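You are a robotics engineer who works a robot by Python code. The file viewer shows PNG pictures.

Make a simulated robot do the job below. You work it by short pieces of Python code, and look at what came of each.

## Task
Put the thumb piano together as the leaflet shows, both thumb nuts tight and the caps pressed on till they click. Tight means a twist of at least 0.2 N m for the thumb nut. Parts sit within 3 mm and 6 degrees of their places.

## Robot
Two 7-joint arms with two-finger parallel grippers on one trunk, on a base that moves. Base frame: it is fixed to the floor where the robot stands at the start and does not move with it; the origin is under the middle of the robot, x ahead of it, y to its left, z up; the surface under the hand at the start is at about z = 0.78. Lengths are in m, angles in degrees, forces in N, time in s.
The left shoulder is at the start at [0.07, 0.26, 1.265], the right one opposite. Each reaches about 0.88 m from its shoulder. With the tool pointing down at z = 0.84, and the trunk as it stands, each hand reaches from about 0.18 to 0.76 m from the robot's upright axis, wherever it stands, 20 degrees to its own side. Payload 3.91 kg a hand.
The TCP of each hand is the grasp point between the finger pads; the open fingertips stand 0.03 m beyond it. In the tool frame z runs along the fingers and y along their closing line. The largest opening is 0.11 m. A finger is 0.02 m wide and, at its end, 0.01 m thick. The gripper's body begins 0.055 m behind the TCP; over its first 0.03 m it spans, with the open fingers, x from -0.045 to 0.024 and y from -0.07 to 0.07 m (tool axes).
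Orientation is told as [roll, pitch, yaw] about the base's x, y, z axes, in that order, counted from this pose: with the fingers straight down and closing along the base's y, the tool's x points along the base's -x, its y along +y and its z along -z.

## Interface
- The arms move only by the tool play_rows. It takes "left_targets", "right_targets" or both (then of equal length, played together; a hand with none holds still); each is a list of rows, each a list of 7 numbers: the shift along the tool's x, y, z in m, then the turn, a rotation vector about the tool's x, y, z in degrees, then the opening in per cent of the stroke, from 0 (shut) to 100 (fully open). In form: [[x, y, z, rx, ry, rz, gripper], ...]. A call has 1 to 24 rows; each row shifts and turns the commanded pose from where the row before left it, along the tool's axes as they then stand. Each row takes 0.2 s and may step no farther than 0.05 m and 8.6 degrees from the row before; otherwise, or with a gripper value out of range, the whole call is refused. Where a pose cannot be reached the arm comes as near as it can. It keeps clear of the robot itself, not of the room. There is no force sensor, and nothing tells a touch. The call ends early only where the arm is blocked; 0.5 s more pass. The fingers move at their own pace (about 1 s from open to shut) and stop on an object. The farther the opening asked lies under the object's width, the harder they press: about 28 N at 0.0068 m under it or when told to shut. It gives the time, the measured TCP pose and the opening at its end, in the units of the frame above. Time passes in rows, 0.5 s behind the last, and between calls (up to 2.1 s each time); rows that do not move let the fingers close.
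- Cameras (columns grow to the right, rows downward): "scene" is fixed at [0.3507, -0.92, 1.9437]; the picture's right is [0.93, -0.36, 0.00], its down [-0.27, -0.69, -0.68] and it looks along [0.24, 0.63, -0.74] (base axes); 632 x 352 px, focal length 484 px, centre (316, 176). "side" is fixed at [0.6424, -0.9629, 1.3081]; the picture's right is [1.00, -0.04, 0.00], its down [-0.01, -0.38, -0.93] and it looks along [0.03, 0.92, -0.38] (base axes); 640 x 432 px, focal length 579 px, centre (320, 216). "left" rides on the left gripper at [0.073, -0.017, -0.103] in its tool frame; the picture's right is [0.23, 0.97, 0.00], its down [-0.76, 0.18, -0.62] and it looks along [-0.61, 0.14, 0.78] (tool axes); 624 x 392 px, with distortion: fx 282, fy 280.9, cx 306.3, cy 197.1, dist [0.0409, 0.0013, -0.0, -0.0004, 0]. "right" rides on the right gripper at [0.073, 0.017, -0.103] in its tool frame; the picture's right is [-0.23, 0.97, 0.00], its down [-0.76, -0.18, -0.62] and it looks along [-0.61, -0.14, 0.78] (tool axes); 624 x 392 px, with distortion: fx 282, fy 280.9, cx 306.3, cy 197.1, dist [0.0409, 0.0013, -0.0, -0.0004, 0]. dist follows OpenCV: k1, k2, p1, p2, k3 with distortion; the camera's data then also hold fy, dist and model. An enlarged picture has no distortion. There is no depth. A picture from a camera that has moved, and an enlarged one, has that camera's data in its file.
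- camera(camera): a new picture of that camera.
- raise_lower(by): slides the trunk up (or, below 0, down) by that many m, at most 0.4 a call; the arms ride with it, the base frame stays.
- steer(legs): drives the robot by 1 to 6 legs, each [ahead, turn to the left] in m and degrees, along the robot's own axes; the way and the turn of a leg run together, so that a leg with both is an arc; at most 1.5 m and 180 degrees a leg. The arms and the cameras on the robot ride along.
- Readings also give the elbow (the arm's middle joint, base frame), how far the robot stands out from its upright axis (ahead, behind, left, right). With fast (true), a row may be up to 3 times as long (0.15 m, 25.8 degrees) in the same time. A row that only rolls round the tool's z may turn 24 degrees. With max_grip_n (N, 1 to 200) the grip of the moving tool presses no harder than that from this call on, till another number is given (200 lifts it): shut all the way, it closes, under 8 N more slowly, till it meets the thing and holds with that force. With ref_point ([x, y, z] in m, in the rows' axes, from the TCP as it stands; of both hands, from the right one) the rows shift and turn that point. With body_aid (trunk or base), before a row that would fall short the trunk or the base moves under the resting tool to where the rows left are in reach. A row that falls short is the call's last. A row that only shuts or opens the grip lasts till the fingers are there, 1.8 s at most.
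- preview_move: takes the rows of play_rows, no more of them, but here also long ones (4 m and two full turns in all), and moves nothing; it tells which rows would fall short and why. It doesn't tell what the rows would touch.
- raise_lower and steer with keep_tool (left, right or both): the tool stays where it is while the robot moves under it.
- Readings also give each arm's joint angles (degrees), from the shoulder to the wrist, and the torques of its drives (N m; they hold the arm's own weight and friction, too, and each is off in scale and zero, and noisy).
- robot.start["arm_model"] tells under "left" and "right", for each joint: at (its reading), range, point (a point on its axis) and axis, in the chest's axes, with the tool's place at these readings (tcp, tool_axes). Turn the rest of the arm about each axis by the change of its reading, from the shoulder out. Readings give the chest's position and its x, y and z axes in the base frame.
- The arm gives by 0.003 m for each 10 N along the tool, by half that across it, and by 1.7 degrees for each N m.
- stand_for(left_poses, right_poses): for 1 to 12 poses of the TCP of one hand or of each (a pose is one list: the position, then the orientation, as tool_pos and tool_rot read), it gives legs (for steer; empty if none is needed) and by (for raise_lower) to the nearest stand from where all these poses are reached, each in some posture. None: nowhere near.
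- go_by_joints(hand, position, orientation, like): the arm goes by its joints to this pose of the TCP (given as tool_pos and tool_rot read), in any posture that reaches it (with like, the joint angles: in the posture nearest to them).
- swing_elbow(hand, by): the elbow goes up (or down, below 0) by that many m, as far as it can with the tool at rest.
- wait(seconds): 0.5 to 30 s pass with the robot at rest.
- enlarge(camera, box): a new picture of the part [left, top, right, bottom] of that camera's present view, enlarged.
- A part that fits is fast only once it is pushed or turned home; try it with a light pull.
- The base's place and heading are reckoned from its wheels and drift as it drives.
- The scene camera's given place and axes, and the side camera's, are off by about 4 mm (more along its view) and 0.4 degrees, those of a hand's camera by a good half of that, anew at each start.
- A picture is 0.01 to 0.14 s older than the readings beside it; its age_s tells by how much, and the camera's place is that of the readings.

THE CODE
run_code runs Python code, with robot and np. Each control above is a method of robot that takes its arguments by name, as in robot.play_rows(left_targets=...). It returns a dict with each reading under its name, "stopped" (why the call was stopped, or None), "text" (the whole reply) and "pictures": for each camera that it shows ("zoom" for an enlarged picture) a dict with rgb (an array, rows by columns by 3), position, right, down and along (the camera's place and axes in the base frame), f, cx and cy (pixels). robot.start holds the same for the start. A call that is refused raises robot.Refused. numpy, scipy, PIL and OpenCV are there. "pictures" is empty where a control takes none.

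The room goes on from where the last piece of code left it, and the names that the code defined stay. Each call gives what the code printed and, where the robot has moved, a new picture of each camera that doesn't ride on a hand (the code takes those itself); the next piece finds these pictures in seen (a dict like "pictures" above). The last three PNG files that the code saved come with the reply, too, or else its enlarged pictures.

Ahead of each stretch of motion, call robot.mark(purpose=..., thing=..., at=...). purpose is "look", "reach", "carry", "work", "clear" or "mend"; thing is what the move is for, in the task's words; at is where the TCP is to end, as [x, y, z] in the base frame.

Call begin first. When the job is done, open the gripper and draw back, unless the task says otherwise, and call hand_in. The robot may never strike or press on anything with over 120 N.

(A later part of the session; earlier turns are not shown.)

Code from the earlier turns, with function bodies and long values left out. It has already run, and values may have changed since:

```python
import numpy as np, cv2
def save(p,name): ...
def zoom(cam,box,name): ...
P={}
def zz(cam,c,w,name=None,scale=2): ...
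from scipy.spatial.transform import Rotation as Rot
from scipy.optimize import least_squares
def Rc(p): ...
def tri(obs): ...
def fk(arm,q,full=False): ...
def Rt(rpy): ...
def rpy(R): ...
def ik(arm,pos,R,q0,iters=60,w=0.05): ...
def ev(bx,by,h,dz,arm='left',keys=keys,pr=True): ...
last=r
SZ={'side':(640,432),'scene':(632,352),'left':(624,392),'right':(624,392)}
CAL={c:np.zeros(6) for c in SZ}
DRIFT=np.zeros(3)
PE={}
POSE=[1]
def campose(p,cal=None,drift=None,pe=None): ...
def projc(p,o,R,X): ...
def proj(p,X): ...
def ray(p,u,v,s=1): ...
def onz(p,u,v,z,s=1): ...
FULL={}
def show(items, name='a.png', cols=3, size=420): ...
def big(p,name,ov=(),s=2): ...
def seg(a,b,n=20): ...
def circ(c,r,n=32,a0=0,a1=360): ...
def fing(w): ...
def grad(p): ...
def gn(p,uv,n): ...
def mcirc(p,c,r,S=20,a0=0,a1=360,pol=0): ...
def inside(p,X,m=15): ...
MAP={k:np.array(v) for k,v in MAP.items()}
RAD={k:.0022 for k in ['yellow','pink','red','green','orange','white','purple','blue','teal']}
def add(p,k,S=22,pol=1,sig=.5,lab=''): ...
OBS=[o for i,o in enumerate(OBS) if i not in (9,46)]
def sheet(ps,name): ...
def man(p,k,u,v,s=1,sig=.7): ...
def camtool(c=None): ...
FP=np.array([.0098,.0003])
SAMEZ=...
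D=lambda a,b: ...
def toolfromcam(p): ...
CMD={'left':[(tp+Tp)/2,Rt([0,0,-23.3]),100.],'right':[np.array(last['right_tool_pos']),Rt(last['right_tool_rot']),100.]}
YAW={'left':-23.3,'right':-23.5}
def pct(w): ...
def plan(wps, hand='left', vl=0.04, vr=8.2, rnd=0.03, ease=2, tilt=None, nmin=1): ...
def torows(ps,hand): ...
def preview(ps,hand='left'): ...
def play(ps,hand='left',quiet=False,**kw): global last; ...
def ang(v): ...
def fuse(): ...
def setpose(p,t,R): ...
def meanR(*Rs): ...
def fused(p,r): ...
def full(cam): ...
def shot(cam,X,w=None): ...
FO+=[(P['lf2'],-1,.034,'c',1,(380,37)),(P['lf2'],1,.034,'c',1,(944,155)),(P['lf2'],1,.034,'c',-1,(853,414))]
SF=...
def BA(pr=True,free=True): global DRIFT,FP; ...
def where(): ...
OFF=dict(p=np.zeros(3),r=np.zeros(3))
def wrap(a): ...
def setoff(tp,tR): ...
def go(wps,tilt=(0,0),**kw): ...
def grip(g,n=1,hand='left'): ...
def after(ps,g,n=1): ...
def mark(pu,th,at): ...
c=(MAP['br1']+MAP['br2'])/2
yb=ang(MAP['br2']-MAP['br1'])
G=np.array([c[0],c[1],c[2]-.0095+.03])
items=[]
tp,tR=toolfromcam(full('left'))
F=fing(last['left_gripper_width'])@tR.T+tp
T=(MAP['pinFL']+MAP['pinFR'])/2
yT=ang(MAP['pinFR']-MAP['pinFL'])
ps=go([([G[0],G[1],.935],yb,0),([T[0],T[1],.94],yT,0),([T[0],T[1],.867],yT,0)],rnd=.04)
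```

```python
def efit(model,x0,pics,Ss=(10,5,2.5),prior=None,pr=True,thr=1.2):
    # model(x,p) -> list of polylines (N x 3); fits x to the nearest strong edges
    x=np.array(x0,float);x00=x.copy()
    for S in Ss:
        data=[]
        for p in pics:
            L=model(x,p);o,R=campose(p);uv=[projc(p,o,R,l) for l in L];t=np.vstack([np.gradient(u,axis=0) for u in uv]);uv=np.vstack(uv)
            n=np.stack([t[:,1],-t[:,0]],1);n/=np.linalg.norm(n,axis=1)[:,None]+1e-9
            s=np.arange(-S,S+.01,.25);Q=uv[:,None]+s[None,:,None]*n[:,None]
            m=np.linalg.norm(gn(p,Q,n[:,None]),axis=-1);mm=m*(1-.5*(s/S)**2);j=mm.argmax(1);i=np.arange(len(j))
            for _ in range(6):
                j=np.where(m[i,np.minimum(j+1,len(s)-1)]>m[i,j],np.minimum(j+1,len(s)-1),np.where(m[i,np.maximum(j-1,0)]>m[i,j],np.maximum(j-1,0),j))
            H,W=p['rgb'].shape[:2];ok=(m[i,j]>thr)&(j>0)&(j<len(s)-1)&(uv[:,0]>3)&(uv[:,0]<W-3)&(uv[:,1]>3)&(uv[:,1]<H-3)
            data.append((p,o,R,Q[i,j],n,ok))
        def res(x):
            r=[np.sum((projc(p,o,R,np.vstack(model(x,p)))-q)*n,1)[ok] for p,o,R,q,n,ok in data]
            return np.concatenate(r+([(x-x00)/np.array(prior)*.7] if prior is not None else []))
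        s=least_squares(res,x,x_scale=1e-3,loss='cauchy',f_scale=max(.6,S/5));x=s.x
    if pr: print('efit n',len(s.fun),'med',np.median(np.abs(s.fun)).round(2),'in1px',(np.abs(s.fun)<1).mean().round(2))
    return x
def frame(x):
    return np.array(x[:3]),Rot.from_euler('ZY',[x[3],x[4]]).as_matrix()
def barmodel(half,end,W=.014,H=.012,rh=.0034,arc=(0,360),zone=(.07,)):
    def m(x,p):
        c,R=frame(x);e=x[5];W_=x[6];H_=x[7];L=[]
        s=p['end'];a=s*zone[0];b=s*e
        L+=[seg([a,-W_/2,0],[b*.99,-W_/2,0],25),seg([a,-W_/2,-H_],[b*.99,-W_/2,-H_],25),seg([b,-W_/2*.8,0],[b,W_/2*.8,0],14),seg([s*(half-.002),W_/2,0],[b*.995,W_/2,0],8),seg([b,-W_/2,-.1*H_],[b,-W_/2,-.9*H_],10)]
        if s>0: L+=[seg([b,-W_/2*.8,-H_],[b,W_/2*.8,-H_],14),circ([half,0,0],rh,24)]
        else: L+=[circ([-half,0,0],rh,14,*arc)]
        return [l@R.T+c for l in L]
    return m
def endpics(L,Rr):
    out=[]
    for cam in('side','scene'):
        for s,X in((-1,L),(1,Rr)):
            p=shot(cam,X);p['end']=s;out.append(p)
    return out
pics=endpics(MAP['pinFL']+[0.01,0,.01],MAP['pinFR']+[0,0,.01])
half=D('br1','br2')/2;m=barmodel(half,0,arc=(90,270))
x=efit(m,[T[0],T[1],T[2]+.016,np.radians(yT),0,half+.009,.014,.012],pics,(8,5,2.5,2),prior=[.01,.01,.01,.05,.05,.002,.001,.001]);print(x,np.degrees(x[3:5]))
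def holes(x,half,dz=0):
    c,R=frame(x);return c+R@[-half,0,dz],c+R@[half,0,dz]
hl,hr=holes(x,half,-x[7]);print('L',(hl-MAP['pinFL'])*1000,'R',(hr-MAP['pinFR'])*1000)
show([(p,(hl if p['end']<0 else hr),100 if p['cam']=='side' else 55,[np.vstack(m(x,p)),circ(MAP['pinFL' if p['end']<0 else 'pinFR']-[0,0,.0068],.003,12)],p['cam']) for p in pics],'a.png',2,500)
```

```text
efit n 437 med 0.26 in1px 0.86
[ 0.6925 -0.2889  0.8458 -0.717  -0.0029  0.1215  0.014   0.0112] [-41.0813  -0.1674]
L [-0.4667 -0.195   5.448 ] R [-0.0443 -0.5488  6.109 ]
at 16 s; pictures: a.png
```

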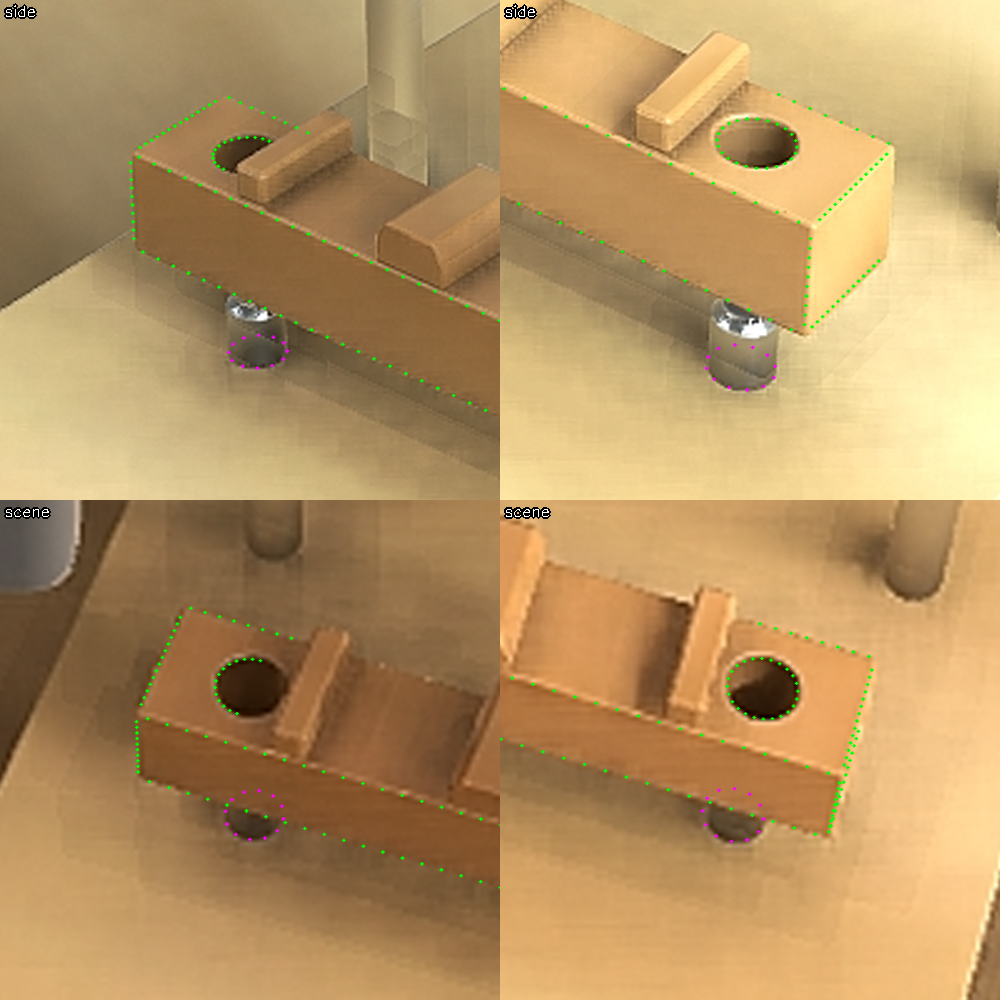

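```python
add(shot('left',MAP['hole'],150),'hole',25,sig=1.);show(items[-1:],'c.png',1,250)
def shifted(cur,tgt,drpy=(0,0,0)):
    # commanded pose that takes a point of the held part from cur to tgt, with the tool turned by drpy
    p,R,_=CMD['left'];e=rpy(R)+np.array(drpy);Dm=Rt(e)@R.T
    return np.array(tgt)+Dm@(p-np.array(cur)),YAW['left']+drpy[2],e[:2]
ZB=MAP['pinFL'][2]-.0068
cur=(hl+hr)/2;p1,y1,t1=shifted(cur,[T[0],T[1],ZB-.0002],(-.47,.17,yT-np.degrees(x[3])))
ps=plan([(p1+[0,0,.010],y1,0)],tilt=t1,vl=.01,ease=0)
def chain(*fs,hand='left'):
    sv=(list(CMD[hand]),YAW[hand]);out=[]
    for f in fs:
        ps=f();out+=ps;CMD[hand]=[ps[-1][0],ps[-1][1],ps[-1][2]];YAW[hand]=ps[-1][3]
    CMD[hand],YAW[hand]=sv;return out
ps=chain(lambda:plan([(p1+[0,0,.009],y1,0)],tilt=t1,vl=.01,ease=0),lambda:plan([(p1,y1,0)],tilt=t1,vl=.003,ease=0))
play(ps)
pics=endpics(MAP['pinFL']+[0.01,0,.0],MAP['pinFR']+[0,0,.0])
x=efit(m,[T[0],T[1],ZB+.0113,np.radians(yT),0,.1215,.014,.0113],pics,(6,4,2.5,2),prior=[.01,.01,.01,.05,.05,.001,.0005,.0005]);print(x,np.degrees(x[3:5]))
hl,hr=holes(x,half,-x[7]);print('L',(hl-MAP['pinFL'])*1000,'R',(hr-MAP['pinFR'])*1000)
show([(p,(hl if p['end']<0 else hr),100 if p['cam']=='side' else 55,[np.vstack(m(x,p))[::2]],p['cam']) for p in pics],'a.png',4,320)
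```

```text
t17.1 n5 pos [ 0.6915 -0.2886  0.8542] err [-0.4 -1.5  2.2] rot [-0.2, 0.1, -41.3] w 0.0139 q [84, 18, -112, 88, -66, -5, 143] tq [19.22, 0.56, 7.06, -1.13, -0.1, 0.09, 0.2]
efit n 439 med 0.25 in1px 0.93
[ 0.693  -0.2884  0.8338 -0.7174 -0.0005  0.1215  0.014   0.0115] [-41.1029  -0.0264]
L [-0.0355  0.3744 -6.5845] R [ 0.3322 -0.0435 -6.4747]
at 17 s; pictures: scene, side, c.png, a.png
```

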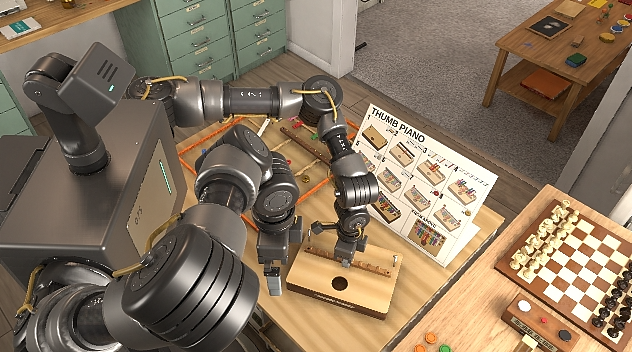

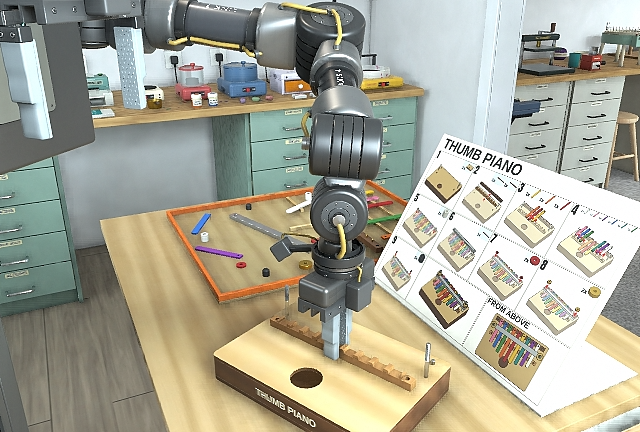

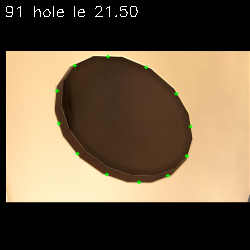

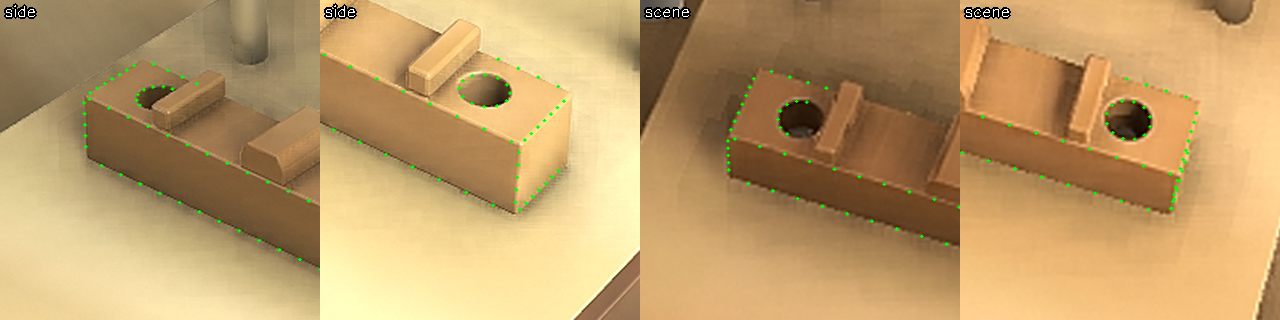

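```python
BRIDGE=x.copy()
OFFT={k:v.copy() for k,v in OFF.items()};OFFB=dict(p=np.array([.0009,-.0011,.0015]),r=np.array([.05,-.05,.1]))
def use(o): OFF.update({k:v.copy() for k,v in o.items()})
def now(): return CMD['left'][0]+OFF['p']
mark('clear','notched bridge',now()+[0,0,.05])
play(grip(pct(.028)),quiet=True)
use(OFFT)
c=(MAP['back1']+MAP['back2'])/2;yb=ang(MAP['back2']-MAP['back1']);G=np.array([c[0],c[1],c[2]-.009+.03]);a=now()
mark('reach','dark pin rail',G)
ps=go([([a[0],a[1],.935],yT,pct(.034)),([G[0]-.01,G[1],.925],yb,pct(.034)),(G+[0,0,.035],yb,pct(.034))],rnd=.05)
play(ps)
big(full('left'),'a.png',[MAP[k] for k in ['wa2','green','orange','bar2','red','pink']])
```

```text
t22.0 n18 pos [0.7547 0.2011 0.8589] err [-0.4 -1.1 -0.5] rot [0.3, -0.2, -67.3] w 0.0335 q [88, 77, -120, 86, -58, 1, 56] tq [10.45, 2.58, 7.79, -1.54, 0.04, -0.23, 0.29]
at 22 s; pictures: scene, side, a.png
```

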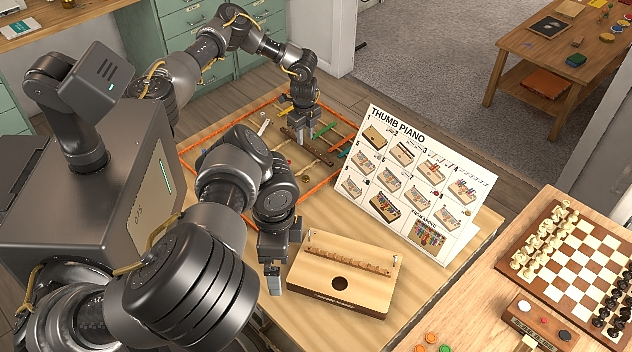

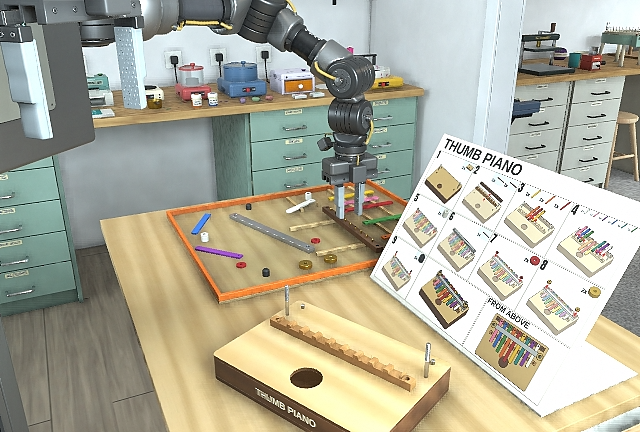

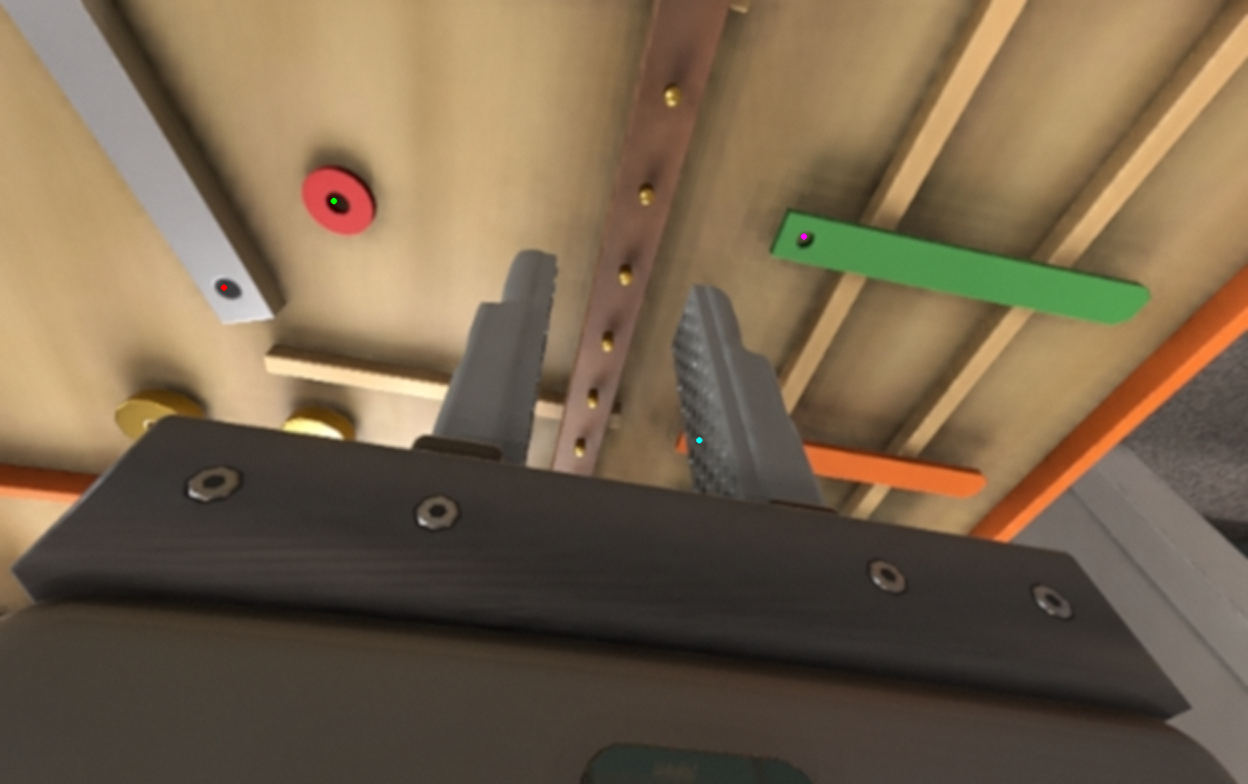

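```python
items=[]
for k in ['wa2','green','bar2']: add(shot('left',MAP[k]),k,30,sig=.8)
show(items,'a.png',8,150);items=[]
BA();tp,tR=where();setoff(tp,tR)
c=(MAP['back1']+MAP['back2'])/2;yb=ang(MAP['back2']-MAP['back1']);G=np.array([c[0],c[1],c[2]-.009+.03]);print(G,yb)
OFF['r']*=.5
ps=go([(G+[0,0,.018],yb,pct(.034)),(G,yb,pct(.034))],vl=.015,ease=1)
play(after(ps,0),max_grip_n=20)
big(shot('side',G+[0,0,-.02]),'b.png',s=1)
```

```text
rms 0.3 fing [ 0.3 -0.1 -0.   0.8  1.7 -0.4 -0.3  2.6 -0.2 -0.3  0.1  0.1 -0.6  0.2  0.5 -2.7  0.4 -0.6  0.1 -1.1 -0.7  0.4 -0.2 -0.1 -0.4 -0.  -0.8  2.2] FP [0.0097 0.0008] drift [ 0.0002  0.0003 -0.0043]
side [ 0.1 -1.4  1.3] [-0.09  0.23  0.14]
scene [ 0.6 -0.7 -4.6] [ 0.17  0.21 -0.09]
left [-1.1 -0.2  1.9] [ 0.03 -0.07  0.32]
right [ 0.5  1.2 -1. ] [-0.01  0.23  0.11]
('left', 0) [ 0.  -0.1 -0.2] [ 0.01  0.01 -0.05]
('left', 1) [-0.2 -0.1 -0.4] [-0.02 -0.04 -0.03]
('left', 2) [0.7 0.1 0.4] [ 0.02  0.02 -0.04]
('left', 3) [-0.5 -0.2 -0.4] [-0.01  0.01 -0.01]
('left', 4) [0.3 0.1 0. ] [ 0. -0.  0.]
('left', 7) [-0.4  0.3  0.2] [-0.02  0.04  0.08]
('right', 0) [-0.1  0.1  0.3] [ 0.06 -0.04  0.07]
('right', 1) [ 0.1 -0.1 -0.1] [ 0.02  0.02 -0.06]
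outliers []
tool [0.7539 0.2011 0.8587] [  0.3   -0.19 -67.18] minus cmd [-1.15 -1.11 -0.66]
[0.7572 0.2011 0.8266] -67.09263794973508
t24.2 n5 pos [0.7583 0.2018 0.8269] err [-0.  -0.4 -0.3] rot [-0.1, 0.2, -67.1] w 0.0151 q [82, 74, -120, 81, -53, 3, 56] tq [10.12, 3.47, 7.33, -1.58, 0.05, -0.03, 0.3]
at 24 s; pictures: scene, side, a.png, b.png
```

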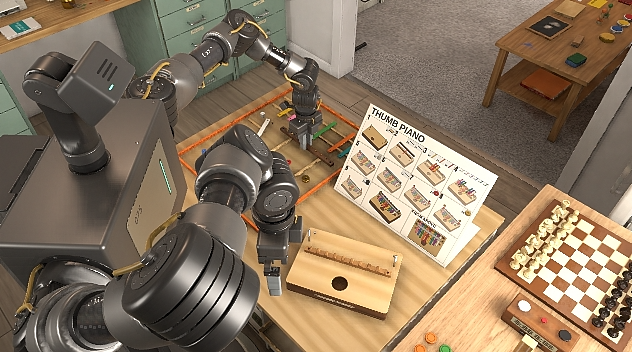

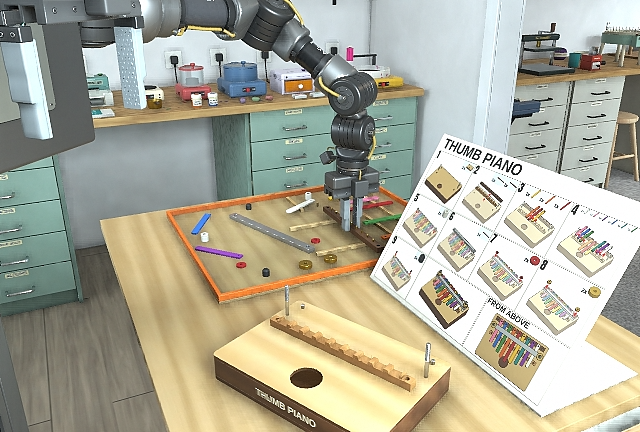

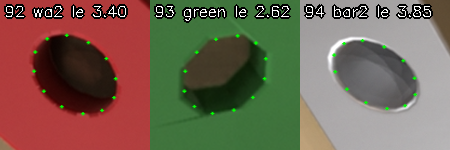

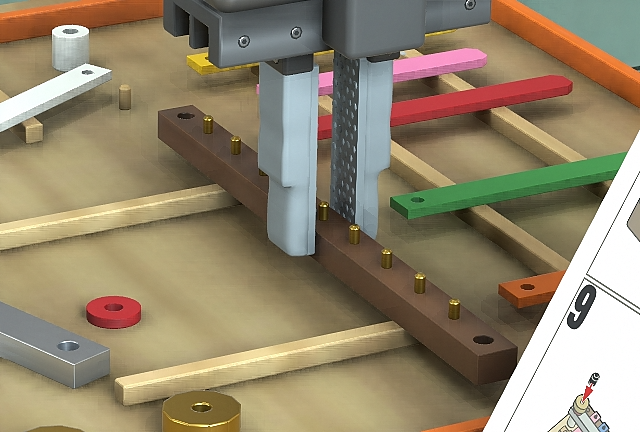

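```python
OFFT=dict(p=np.array([0,-.0009,.0004]),r=np.zeros(3));OFFB=dict(p=np.array([.0004,-.0011,.0012]),r=np.array([.05,-.05,.05]));use(OFFB)
T=(MAP['pinBL']+MAP['pinBR'])/2;yT=ang(MAP['pinBR']-MAP['pinBL']);print(T,yT)
ps=go([([G[0],G[1],.895],yb,0),([.695,.07,.945],yb+6,0),([T[0],T[1],.945],yT,0),([T[0],T[1],.866],yT,0)],rnd=.045)
preview(ps)
mark('carry','dark pin rail',[T[0],T[1],.855])
play(ps)
pics=endpics(MAP['pinBL']+[0.01,0,.01],MAP['pinBR']+[0,0,.01])
half=D('back1','back2')/2
def barmodel2(half,rh=.0034):
    def m(x,p):
        c,R=frame(x);e=x[5];W_=x[6];H_=x[7];s=p['end'];a=s*.075;b=s*e
        L=[seg([a,-W_/2,0],[b*.99,-W_/2,0],25),seg([a,-W_/2,-H_],[b*.99,-W_/2,-H_],25),seg([b,-W_/2*.8,0],[b,W_/2*.8,0],14),seg([a,W_/2,0],[b*.995,W_/2,0],20),seg([b,-W_/2,-.1*H_],[b,-W_/2,-.9*H_],10),circ([s*half,0,0],rh,24)]
        if s>0: L+=[seg([b,-W_/2*.8,-H_],[b,W_/2*.8,-H_],14),seg([b,W_/2,-.1*H_],[b,W_/2,-.9*H_],10)]
        return [l@R.T+c for l in L]
    return m
m=barmodel2(half)
x=efit(m,[T[0],T[1],T[2]+.016,np.radians(yT),0,half+.009,.015,.0115],pics,(9,5,2.5,2),prior=[.01,.01,.01,.05,.05,.002,.001,.001]);print(x,np.degrees(x[3:5]))
hl,hr=holes(x,half,-x[7]);print('L',(hl-MAP['pinBL'])*1000,'R',(hr-MAP['pinBR'])*1000)
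show([(p,(hl if p['end']<0 else hr),100 if p['cam']=='side' else 55,[np.vstack(m(x,p))],p['cam']) for p in pics],'a.png',4,320)
```

```text
[ 0.734  -0.2413  0.8288] -41.137927511878786
17 rows; every row is in reach
t28.1 n17 pos [ 0.7323 -0.2431  0.864 ] err [-1.3 -2.9 -0.8] rot [-0.1, 0.0, -41.1] w 0.0151 q [87, 24, -113, 88, -65, -2, 136] tq [20.6, 1.14, 8.01, -1.28, 0.01, -0.2, 0.31]
efit n 516 med 0.24 in1px 0.97
[ 0.7327 -0.242   0.8437 -0.7167 -0.0028  0.1258  0.016   0.0113] [-41.0612  -0.161 ]
L [-1.3846 -0.8799  3.2856] R [-1.0851 -0.7296  3.9412]
at 28 s; pictures: scene, side, a.png
```

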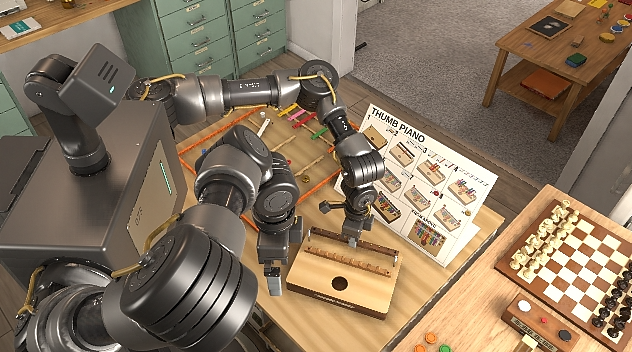

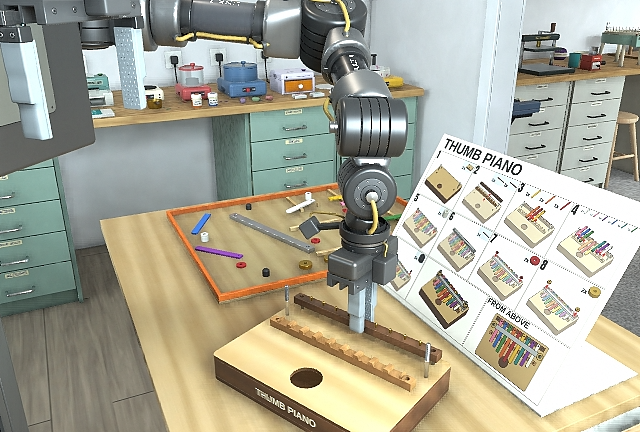

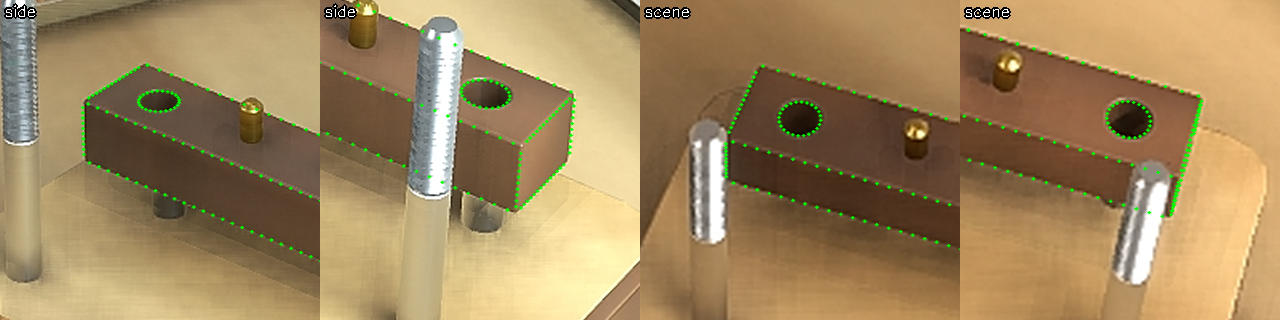

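```python
ZB=.8222
cur=(hl+hr)/2;p1,y1,t1=shifted(cur,[T[0],T[1],ZB-.0004],(0,.1,yT-np.degrees(x[3])))
ps=chain(lambda:plan([(p1+[0,0,.009],y1,0)],tilt=t1,vl=.01,ease=0),lambda:plan([(p1,y1,0)],tilt=t1,vl=.0025,ease=0))
play(ps)
pics=endpics(MAP['pinBL']+[0.01,0,.0],MAP['pinBR']+[0,0,.0])
x=efit(m,[T[0],T[1],ZB+.0115,np.radians(yT),0,.1258,.016,.0115],pics,(6,4,2.5,2),prior=[.01,.01,.01,.05,.05,.001,.0005,.0005]);print(x,np.degrees(x[3:5]))
hl,hr=holes(x,half,-x[7]);print('L',(hl-MAP['pinBL'])*1000,'R',(hr-MAP['pinBR'])*1000)
show([(p,(hl if p['end']<0 else hr),100 if p['cam']=='side' else 55,[np.vstack(m(x,p))[::2]],p['cam']) for p in pics],'a.png',4,320)
```

```text
t29.7 n5 pos [ 0.7347 -0.2408  0.8553] err [-0.2 -1.4  1.1] rot [-0.3, 0.2, -41.1] w 0.0151 q [86, 24, -114, 87, -64, -2, 135] tq [19.99, 2.5, 6.77, -1.8, -0.67, -0.46, 0.2]
efit n 506 med 0.25 in1px 0.97
[ 0.7344 -0.2411  0.8341 -0.7196 -0.0046  0.1257  0.0159  0.0114] [-41.2303  -0.2633]
L [ 0.4919  0.3466 -6.5787] R [ 0.3404 -0.0169 -5.5092]
at 30 s; pictures: scene, side, a.png
```

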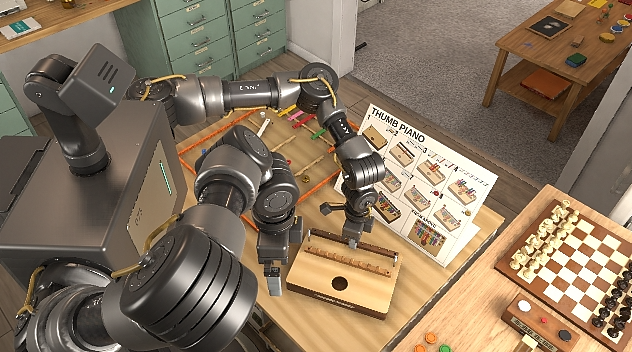

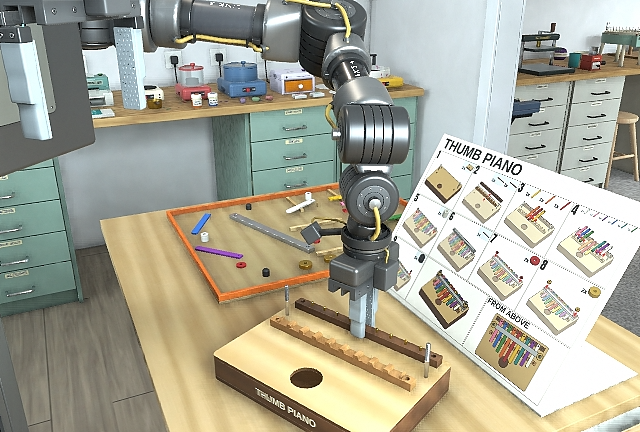

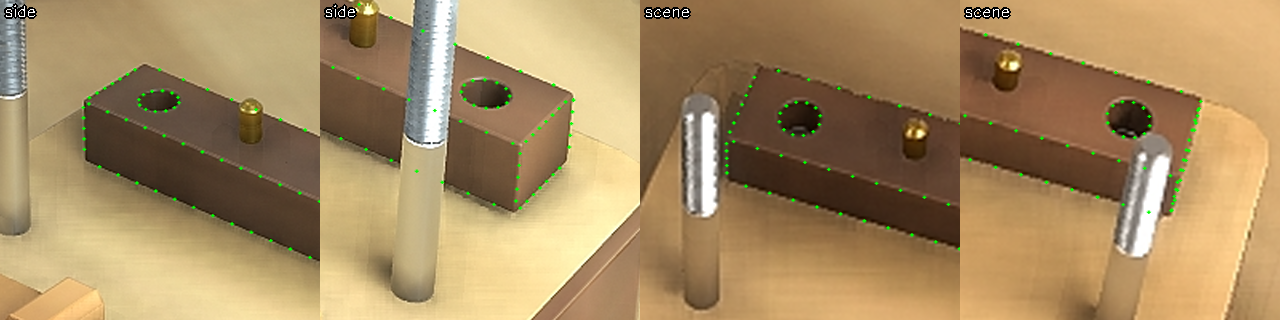

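```python
mark('clear','dark pin rail',now()+[0,0,.05])
play(grip(pct(.028)),quiet=True)
pics=endpics(MAP['pinBL']+[0.01,0,.0],MAP['pinBR']+[0,0,.0])
x=efit(m,[T[0],T[1],ZB+.0115,np.radians(yT),0,.1258,.016,.0115],pics,(5,3,2),prior=[.01,.01,.01,.05,.05,.001,.0005,.0005]);print(x,np.degrees(x[3:5]));BACK=x.copy()
def tinemodel(x,p):
    # x: hole top centre, yaw (hole->tip), pitch, length to tip, width, overhang
    c,R=frame(x);L_,W,b=x[5:8];ch=.0035
    L=[seg([-b*.8,W/2,0],[L_-ch-.001,W/2,0],40),seg([-b*.8,-W/2,0],[L_-ch-.001,-W/2,0],40),seg([-b,-W*.4,0],[-b,W*.4,0],10),seg([L_,-W*.2,0],[L_,W*.2,0],8),circ([0,0,0],.0025,16)]
    return [l@R.T+c for l in L]
TIPS={'yellow':('c_tray1',581,15),'pink':('c_tray1',646,90),'red':('c_tray1',775,130),'green':('c_tray1',952,265),'orange':('c_tray1',1168,392),'white':('c_tray1',56,434),'blue':('c_tray2',189,277),'purple':('c_tray2',302,442),'teal':('lfB',859,267)}
TINE={};it=[]
for k,(n,u,v) in TIPS.items():
    p=P[n];tip=onz(p,u,v,MAP[k][2],2);d=tip-MAP[k];ps_=[p]+([o['p'] for o in OBS if o['k']=='teal' and o['p']['cam']=='left'] if k=='teal' else [])
    x=efit(tinemodel,[*MAP[k],np.arctan2(d[1],d[0]),0,np.linalg.norm(d),.0135,.007],ps_,(4,2.5,1.5),prior=[.0002,.0002,1e-5,.03,1e-5,.003,.001,.001],pr=False)
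    TINE[k]=x;print(k,x,np.degrees(x[3]).round(2));it.append((p,(MAP[k]+tip)/2,135,[np.vstack(tinemodel(x,p))[::2]],k))
show(it,'a.png',5,250)
for k in('studL','studR','pinFL','pinFR'):
    cB,RB=frame(BACK);print(k,RB.T@(MAP[k]-cB))
```

```text
efit n 502 med 0.24 in1px 0.98
[ 0.7343 -0.2411  0.8336 -0.7193 -0.0007  0.1257  0.016   0.0113] [-41.2134  -0.0374]
yellow [0.7293 0.3943 0.7977 0.3985 0.     0.1187 0.0142 0.0081] 22.83
pink [ 0.7563  0.3591  0.7977  0.3984 -0.      0.0962  0.0142  0.0081] 22.83
red [ 0.7585  0.3134  0.7977  0.3985 -0.      0.1277  0.0142  0.0079] 22.83
green [ 0.7983  0.2371  0.7978  0.3993 -0.      0.1142  0.014   0.008 ] 22.88
orange [0.8284 0.1552 0.7978 0.3991 0.     0.1231 0.014  0.0081] 22.87
white [ 0.6771  0.3796  0.7977 -2.2545  0.      0.0922  0.0159  0.0078] -129.17
blue [ 0.4282  0.3152  0.7898 -1.7101  0.      0.1054  0.0142  0.0082] -97.98
purple [0.52   0.0946 0.7898 2.6954 0.     0.1009 0.0142 0.0079] 154.44
teal [ 0.8505  0.1189  0.7977  0.3995 -0.      0.1097  0.0145  0.0081] 22.89
studL [-0.1216 -0.0305  0.0409]
studR [ 0.1218 -0.0305  0.0407]
pinFL [-0.1117 -0.0633 -0.0047]
pinFR [ 0.1119 -0.0631 -0.0048]
at 31 s; pictures: scene, side, a.png
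```

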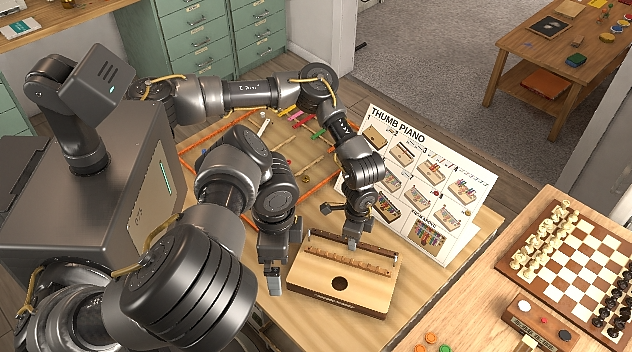

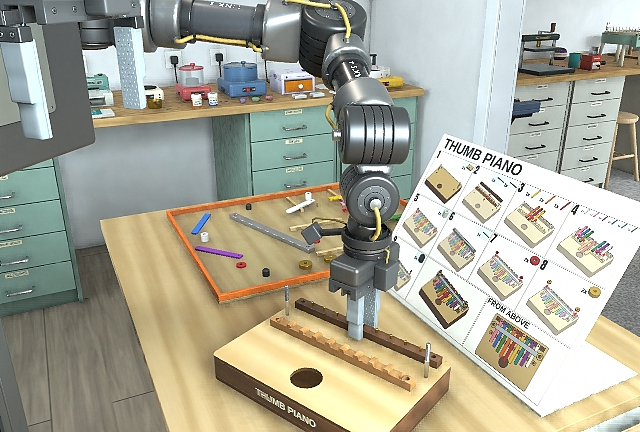

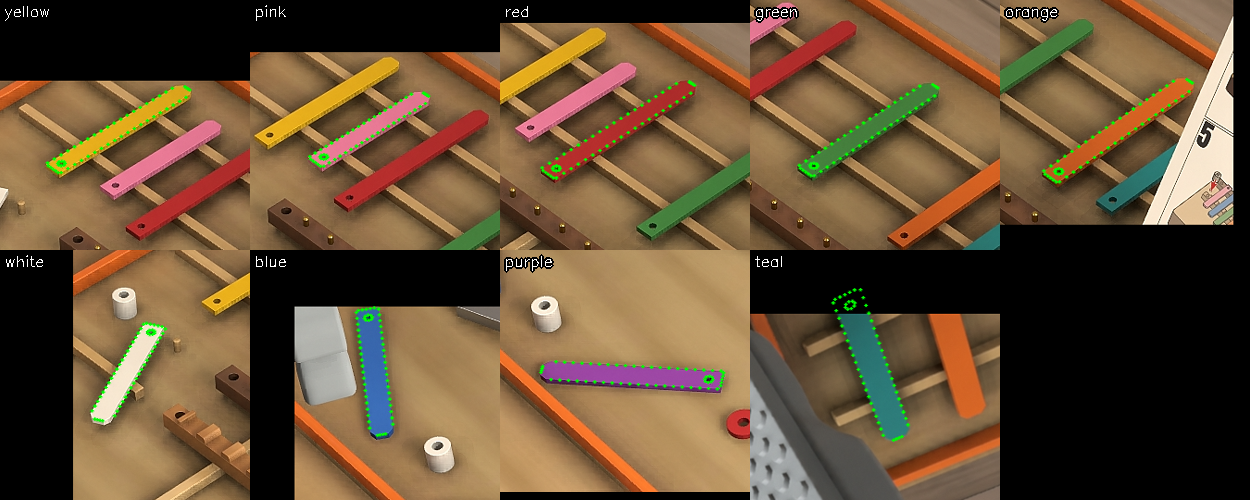

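```python
GD={k:.044 for k in TINE};GD['pink']=GD['white']=.048
SLOT=dict(pink=0,blue=1,green=2,orange=3,red=4,yellow=5,teal=6,purple=7,white=8)
OV=.0028
def tgrasp(k):
    x=TINE[k];y=np.degrees(x[3]);y=y-360 if y>100 else y
    return np.array([MAP[k][0]+GD[k]*np.cos(x[3]),MAP[k][1]+GD[k]*np.sin(x[3]),MAP[k][2]-OV+.03]),y
use(OFFT);G,yg=tgrasp('red');a=now()
ps=go([([a[0],a[1],.925],YAW['left'],pct(.03)),([.715,.06,.93],-10,pct(.03)),([G[0]-.005,G[1]-.01,.89],yg,pct(.03)),(G+[0,0,.018],yg,pct(.03))],rnd=.05)
preview(ps);mark('reach','red tine',G)
play(ps)
big(full('left'),'a.png',[MAP[k] for k in ['red','green','pink','yellow','white']])
big(shot('side',G+[0,0,-.01]),'b.png')
```

```text
19 rows; every row is in reach
t34.8 n19 pos [0.7989 0.3304 0.8418] err [-0.2 -1.  -0.7] rot [0.0, 0.1, 22.9] w 0.0299 q [75, 70, -116, 46, -56, 23, 121] tq [11.31, 8.17, 4.8, -4.3, -0.06, -0.23, 0.2]
at 35 s; pictures: scene, side, a.png, b.png
```

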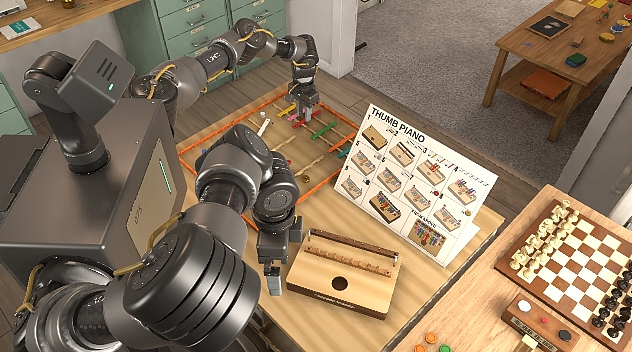

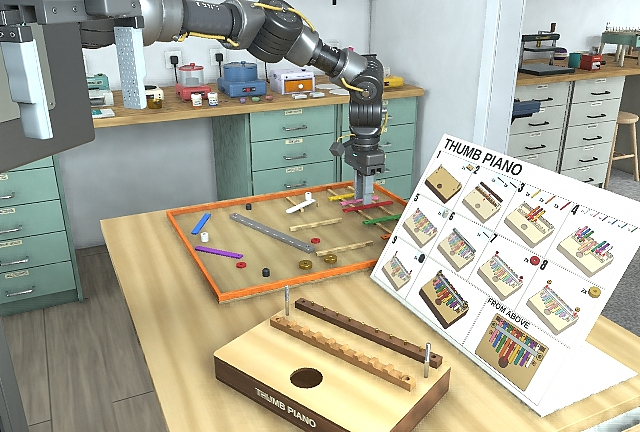

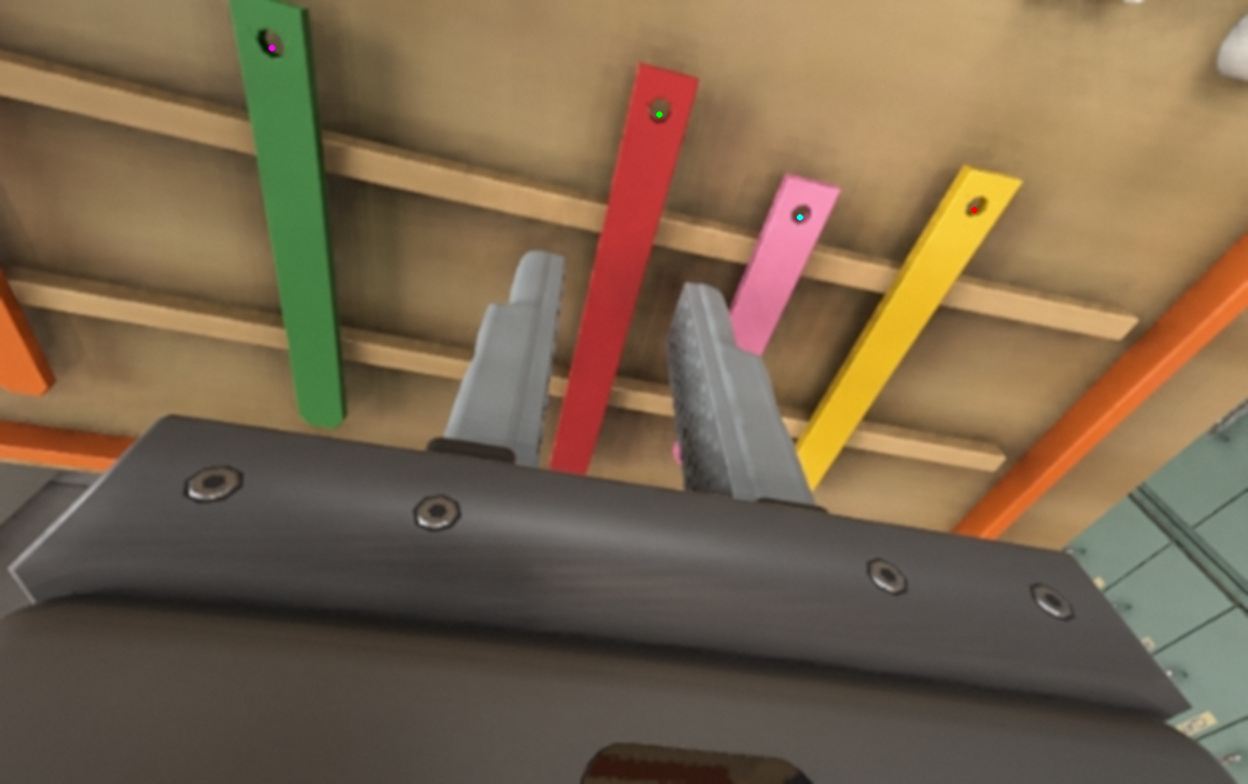

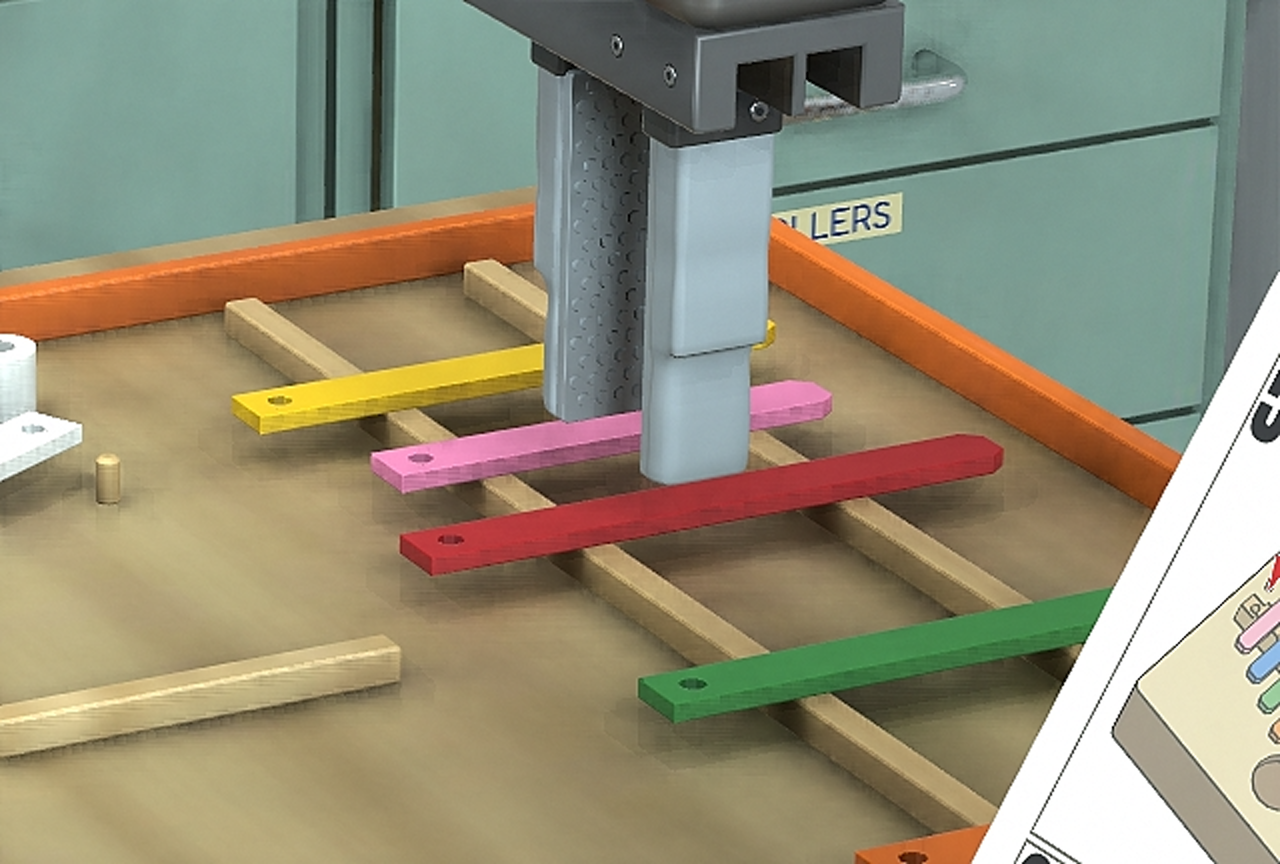

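```python
for k in TINE: RAD[k]=.0025
items=[]
for k in ['red','green','pink','yellow']: add(shot('left',MAP[k]),k,30,sig=.8,pol=0)
P['s_lf3']=shot('side',G+[0,0,-.01]);SF.append((P['s_lf3'],1,1,(566,421),.0299))
BA();tp,tR=where();setoff(tp,tR);OFF['r']*=.5
G,yg=tgrasp('red');print(G,yg)
def locate(keys,S=14,side=None):
    # pose of the hand from holes of the map, with the readings as prior
    f=full('left');ob=[]
    for k in keys:
        p=shot('left',MAP[k]);u,kk,s,ring=mcirc(p,MAP[k],RAD[k],S);ob.append((p,k,u));items.append((p,u,max(14,1.8*np.abs(ring-u).max()),[ring[::4]],k))
    key=('left',POSE[0])
    def res(e): return np.concatenate([(projc(p,*campose(p,pe={key:e}),MAP[k])[0]-u)/1. for p,k,u in ob]+[e/np.array([.0006]*3+[.0013]*3)])
    s=least_squares(res,np.zeros(6),x_scale=1e-3,loss='soft_l1',f_scale=2.);PE[key]=s.x;print('loc',(s.x[:3]*1000).round(2),np.degrees(s.x[3:]).round(2),'res',s.fun[:-6].round(1))
    return where()
play(go([(G+[0,0,.008],yg,pct(.03)),(G,yg,pct(.03))],vl=.008,ease=1))
tp,tR=locate(['red','pink','yellow'],30);print('to grasp',(tp-G)*1000)
show(items,'a.png',8,150);items=[]
big(shot('side',G+[0,0,-.025],50),'b.png',s=1)
```

```text
rms 0.3 fing [ 0.3 -0.1 -0.1  0.8  1.7 -0.3 -0.2  2.6 -0.2 -0.3  0.2  0.2 -0.6  0.2  0.4 -2.7  0.3 -0.6  0.1 -1.1 -0.8  0.3 -0.1 -0.1 -0.4 -0.  -0.7  2.2 -0.6  0.5] FP [0.0097 0.0008] drift [ 0.0002  0.0001 -0.0039]
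side [ 0.1 -1.4  1.6] [-0.09  0.23  0.14]
scene [ 0.6 -0.8 -4.3] [ 0.17  0.2  -0.09]
left [-1.1 -0.2  2. ] [ 0.03 -0.06  0.32]
right [ 0.5  1.2 -0.9] [-0.01  0.23  0.11]
('left', 0) [ 0.  -0.1 -0.2] [ 0.01  0.01 -0.05]
('left', 1) [-0.2 -0.1 -0.4] [-0.01 -0.03 -0.02]
('left', 2) [ 0.5 -0.   0.4] [ 0.02  0.02 -0.04]
('left', 3) [-0.6 -0.3 -0.3] [-0.01  0.01 -0.01]
('left', 4) [0.3 0.1 0. ] [ 0.   -0.01  0.  ]
('left', 7) [-0.6  0.2  0.2] [-0.03  0.05  0.08]
('left', 12) [ 0.5  0.3 -0. ] [ 0.   -0.01 -0.  ]
('right', 0) [-0.1  0.1  0.3] [ 0.06 -0.04  0.07]
('right', 1) [ 0.1 -0.1 -0.1] [ 0.02  0.02 -0.05]
outliers []
tool [0.7989 0.3305 0.842 ] [-0.01  0.12 22.9 ] minus cmd [-0.22 -0.99 -0.52]
[0.7989 0.3304 0.825 ] 22.831762619306147
t36.0 n4 pos [0.8002 0.3306 0.8258] err [ 1.1 -0.8  0.3] rot [0.0, 0.1, 22.9] w 0.0299 q [74, 68, -121, 44, -51, 26, 124] tq [10.89, 8.1, 4.51, -4.62, 0.1, -0.2, 0.28]
loc [-0.37  0.12  0.  ] [ 0.01  0.01 -0.04] res [ 0.1 -0.2  0.1 -0.4 -0.1  0.5]
tool [0.7995 0.3305 0.8251] [-0.02  0.12 22.85] minus cmd [ 0.46 -0.94 -0.45]
to grasp [0.6812 0.0469 0.0679]
at 36 s; pictures: scene, side, a.png, b.png
```

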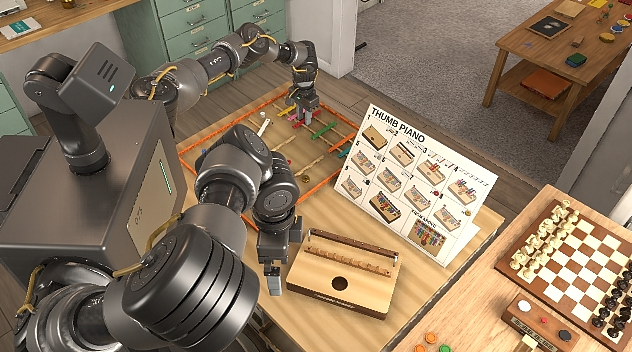

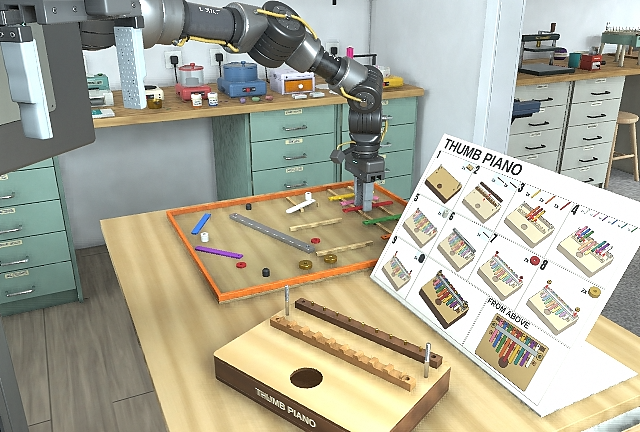

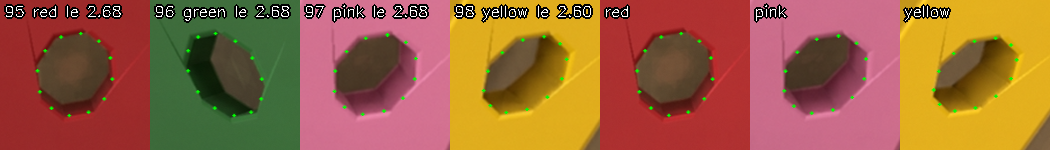

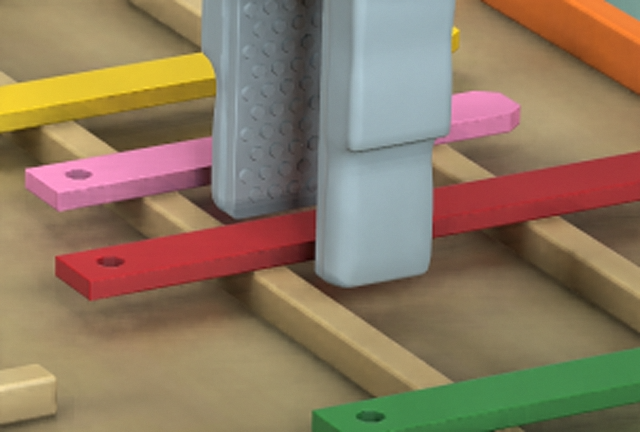

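```python
play(grip(0),max_grip_n=16)
p=shot('side',G+[0,0,-.025],50);big(p,'a.png')
P['hand_red0']=shot('left',(325,100),200);big(P['hand_red0'],'b.png',s=1)
```

```text
t37.5 n1 pos [0.8    0.3307 0.8255] err [ 0.9 -0.7 -0. ] rot [-0.1, 0.1, 22.9] w 0.013 q [74, 68, -120, 44, -51, 26, 124] tq [11.24, 8.12, 4.32, -4.18, -0.14, -0.08, 0.28]
at 38 s; pictures: scene, side, a.png, b.png
```

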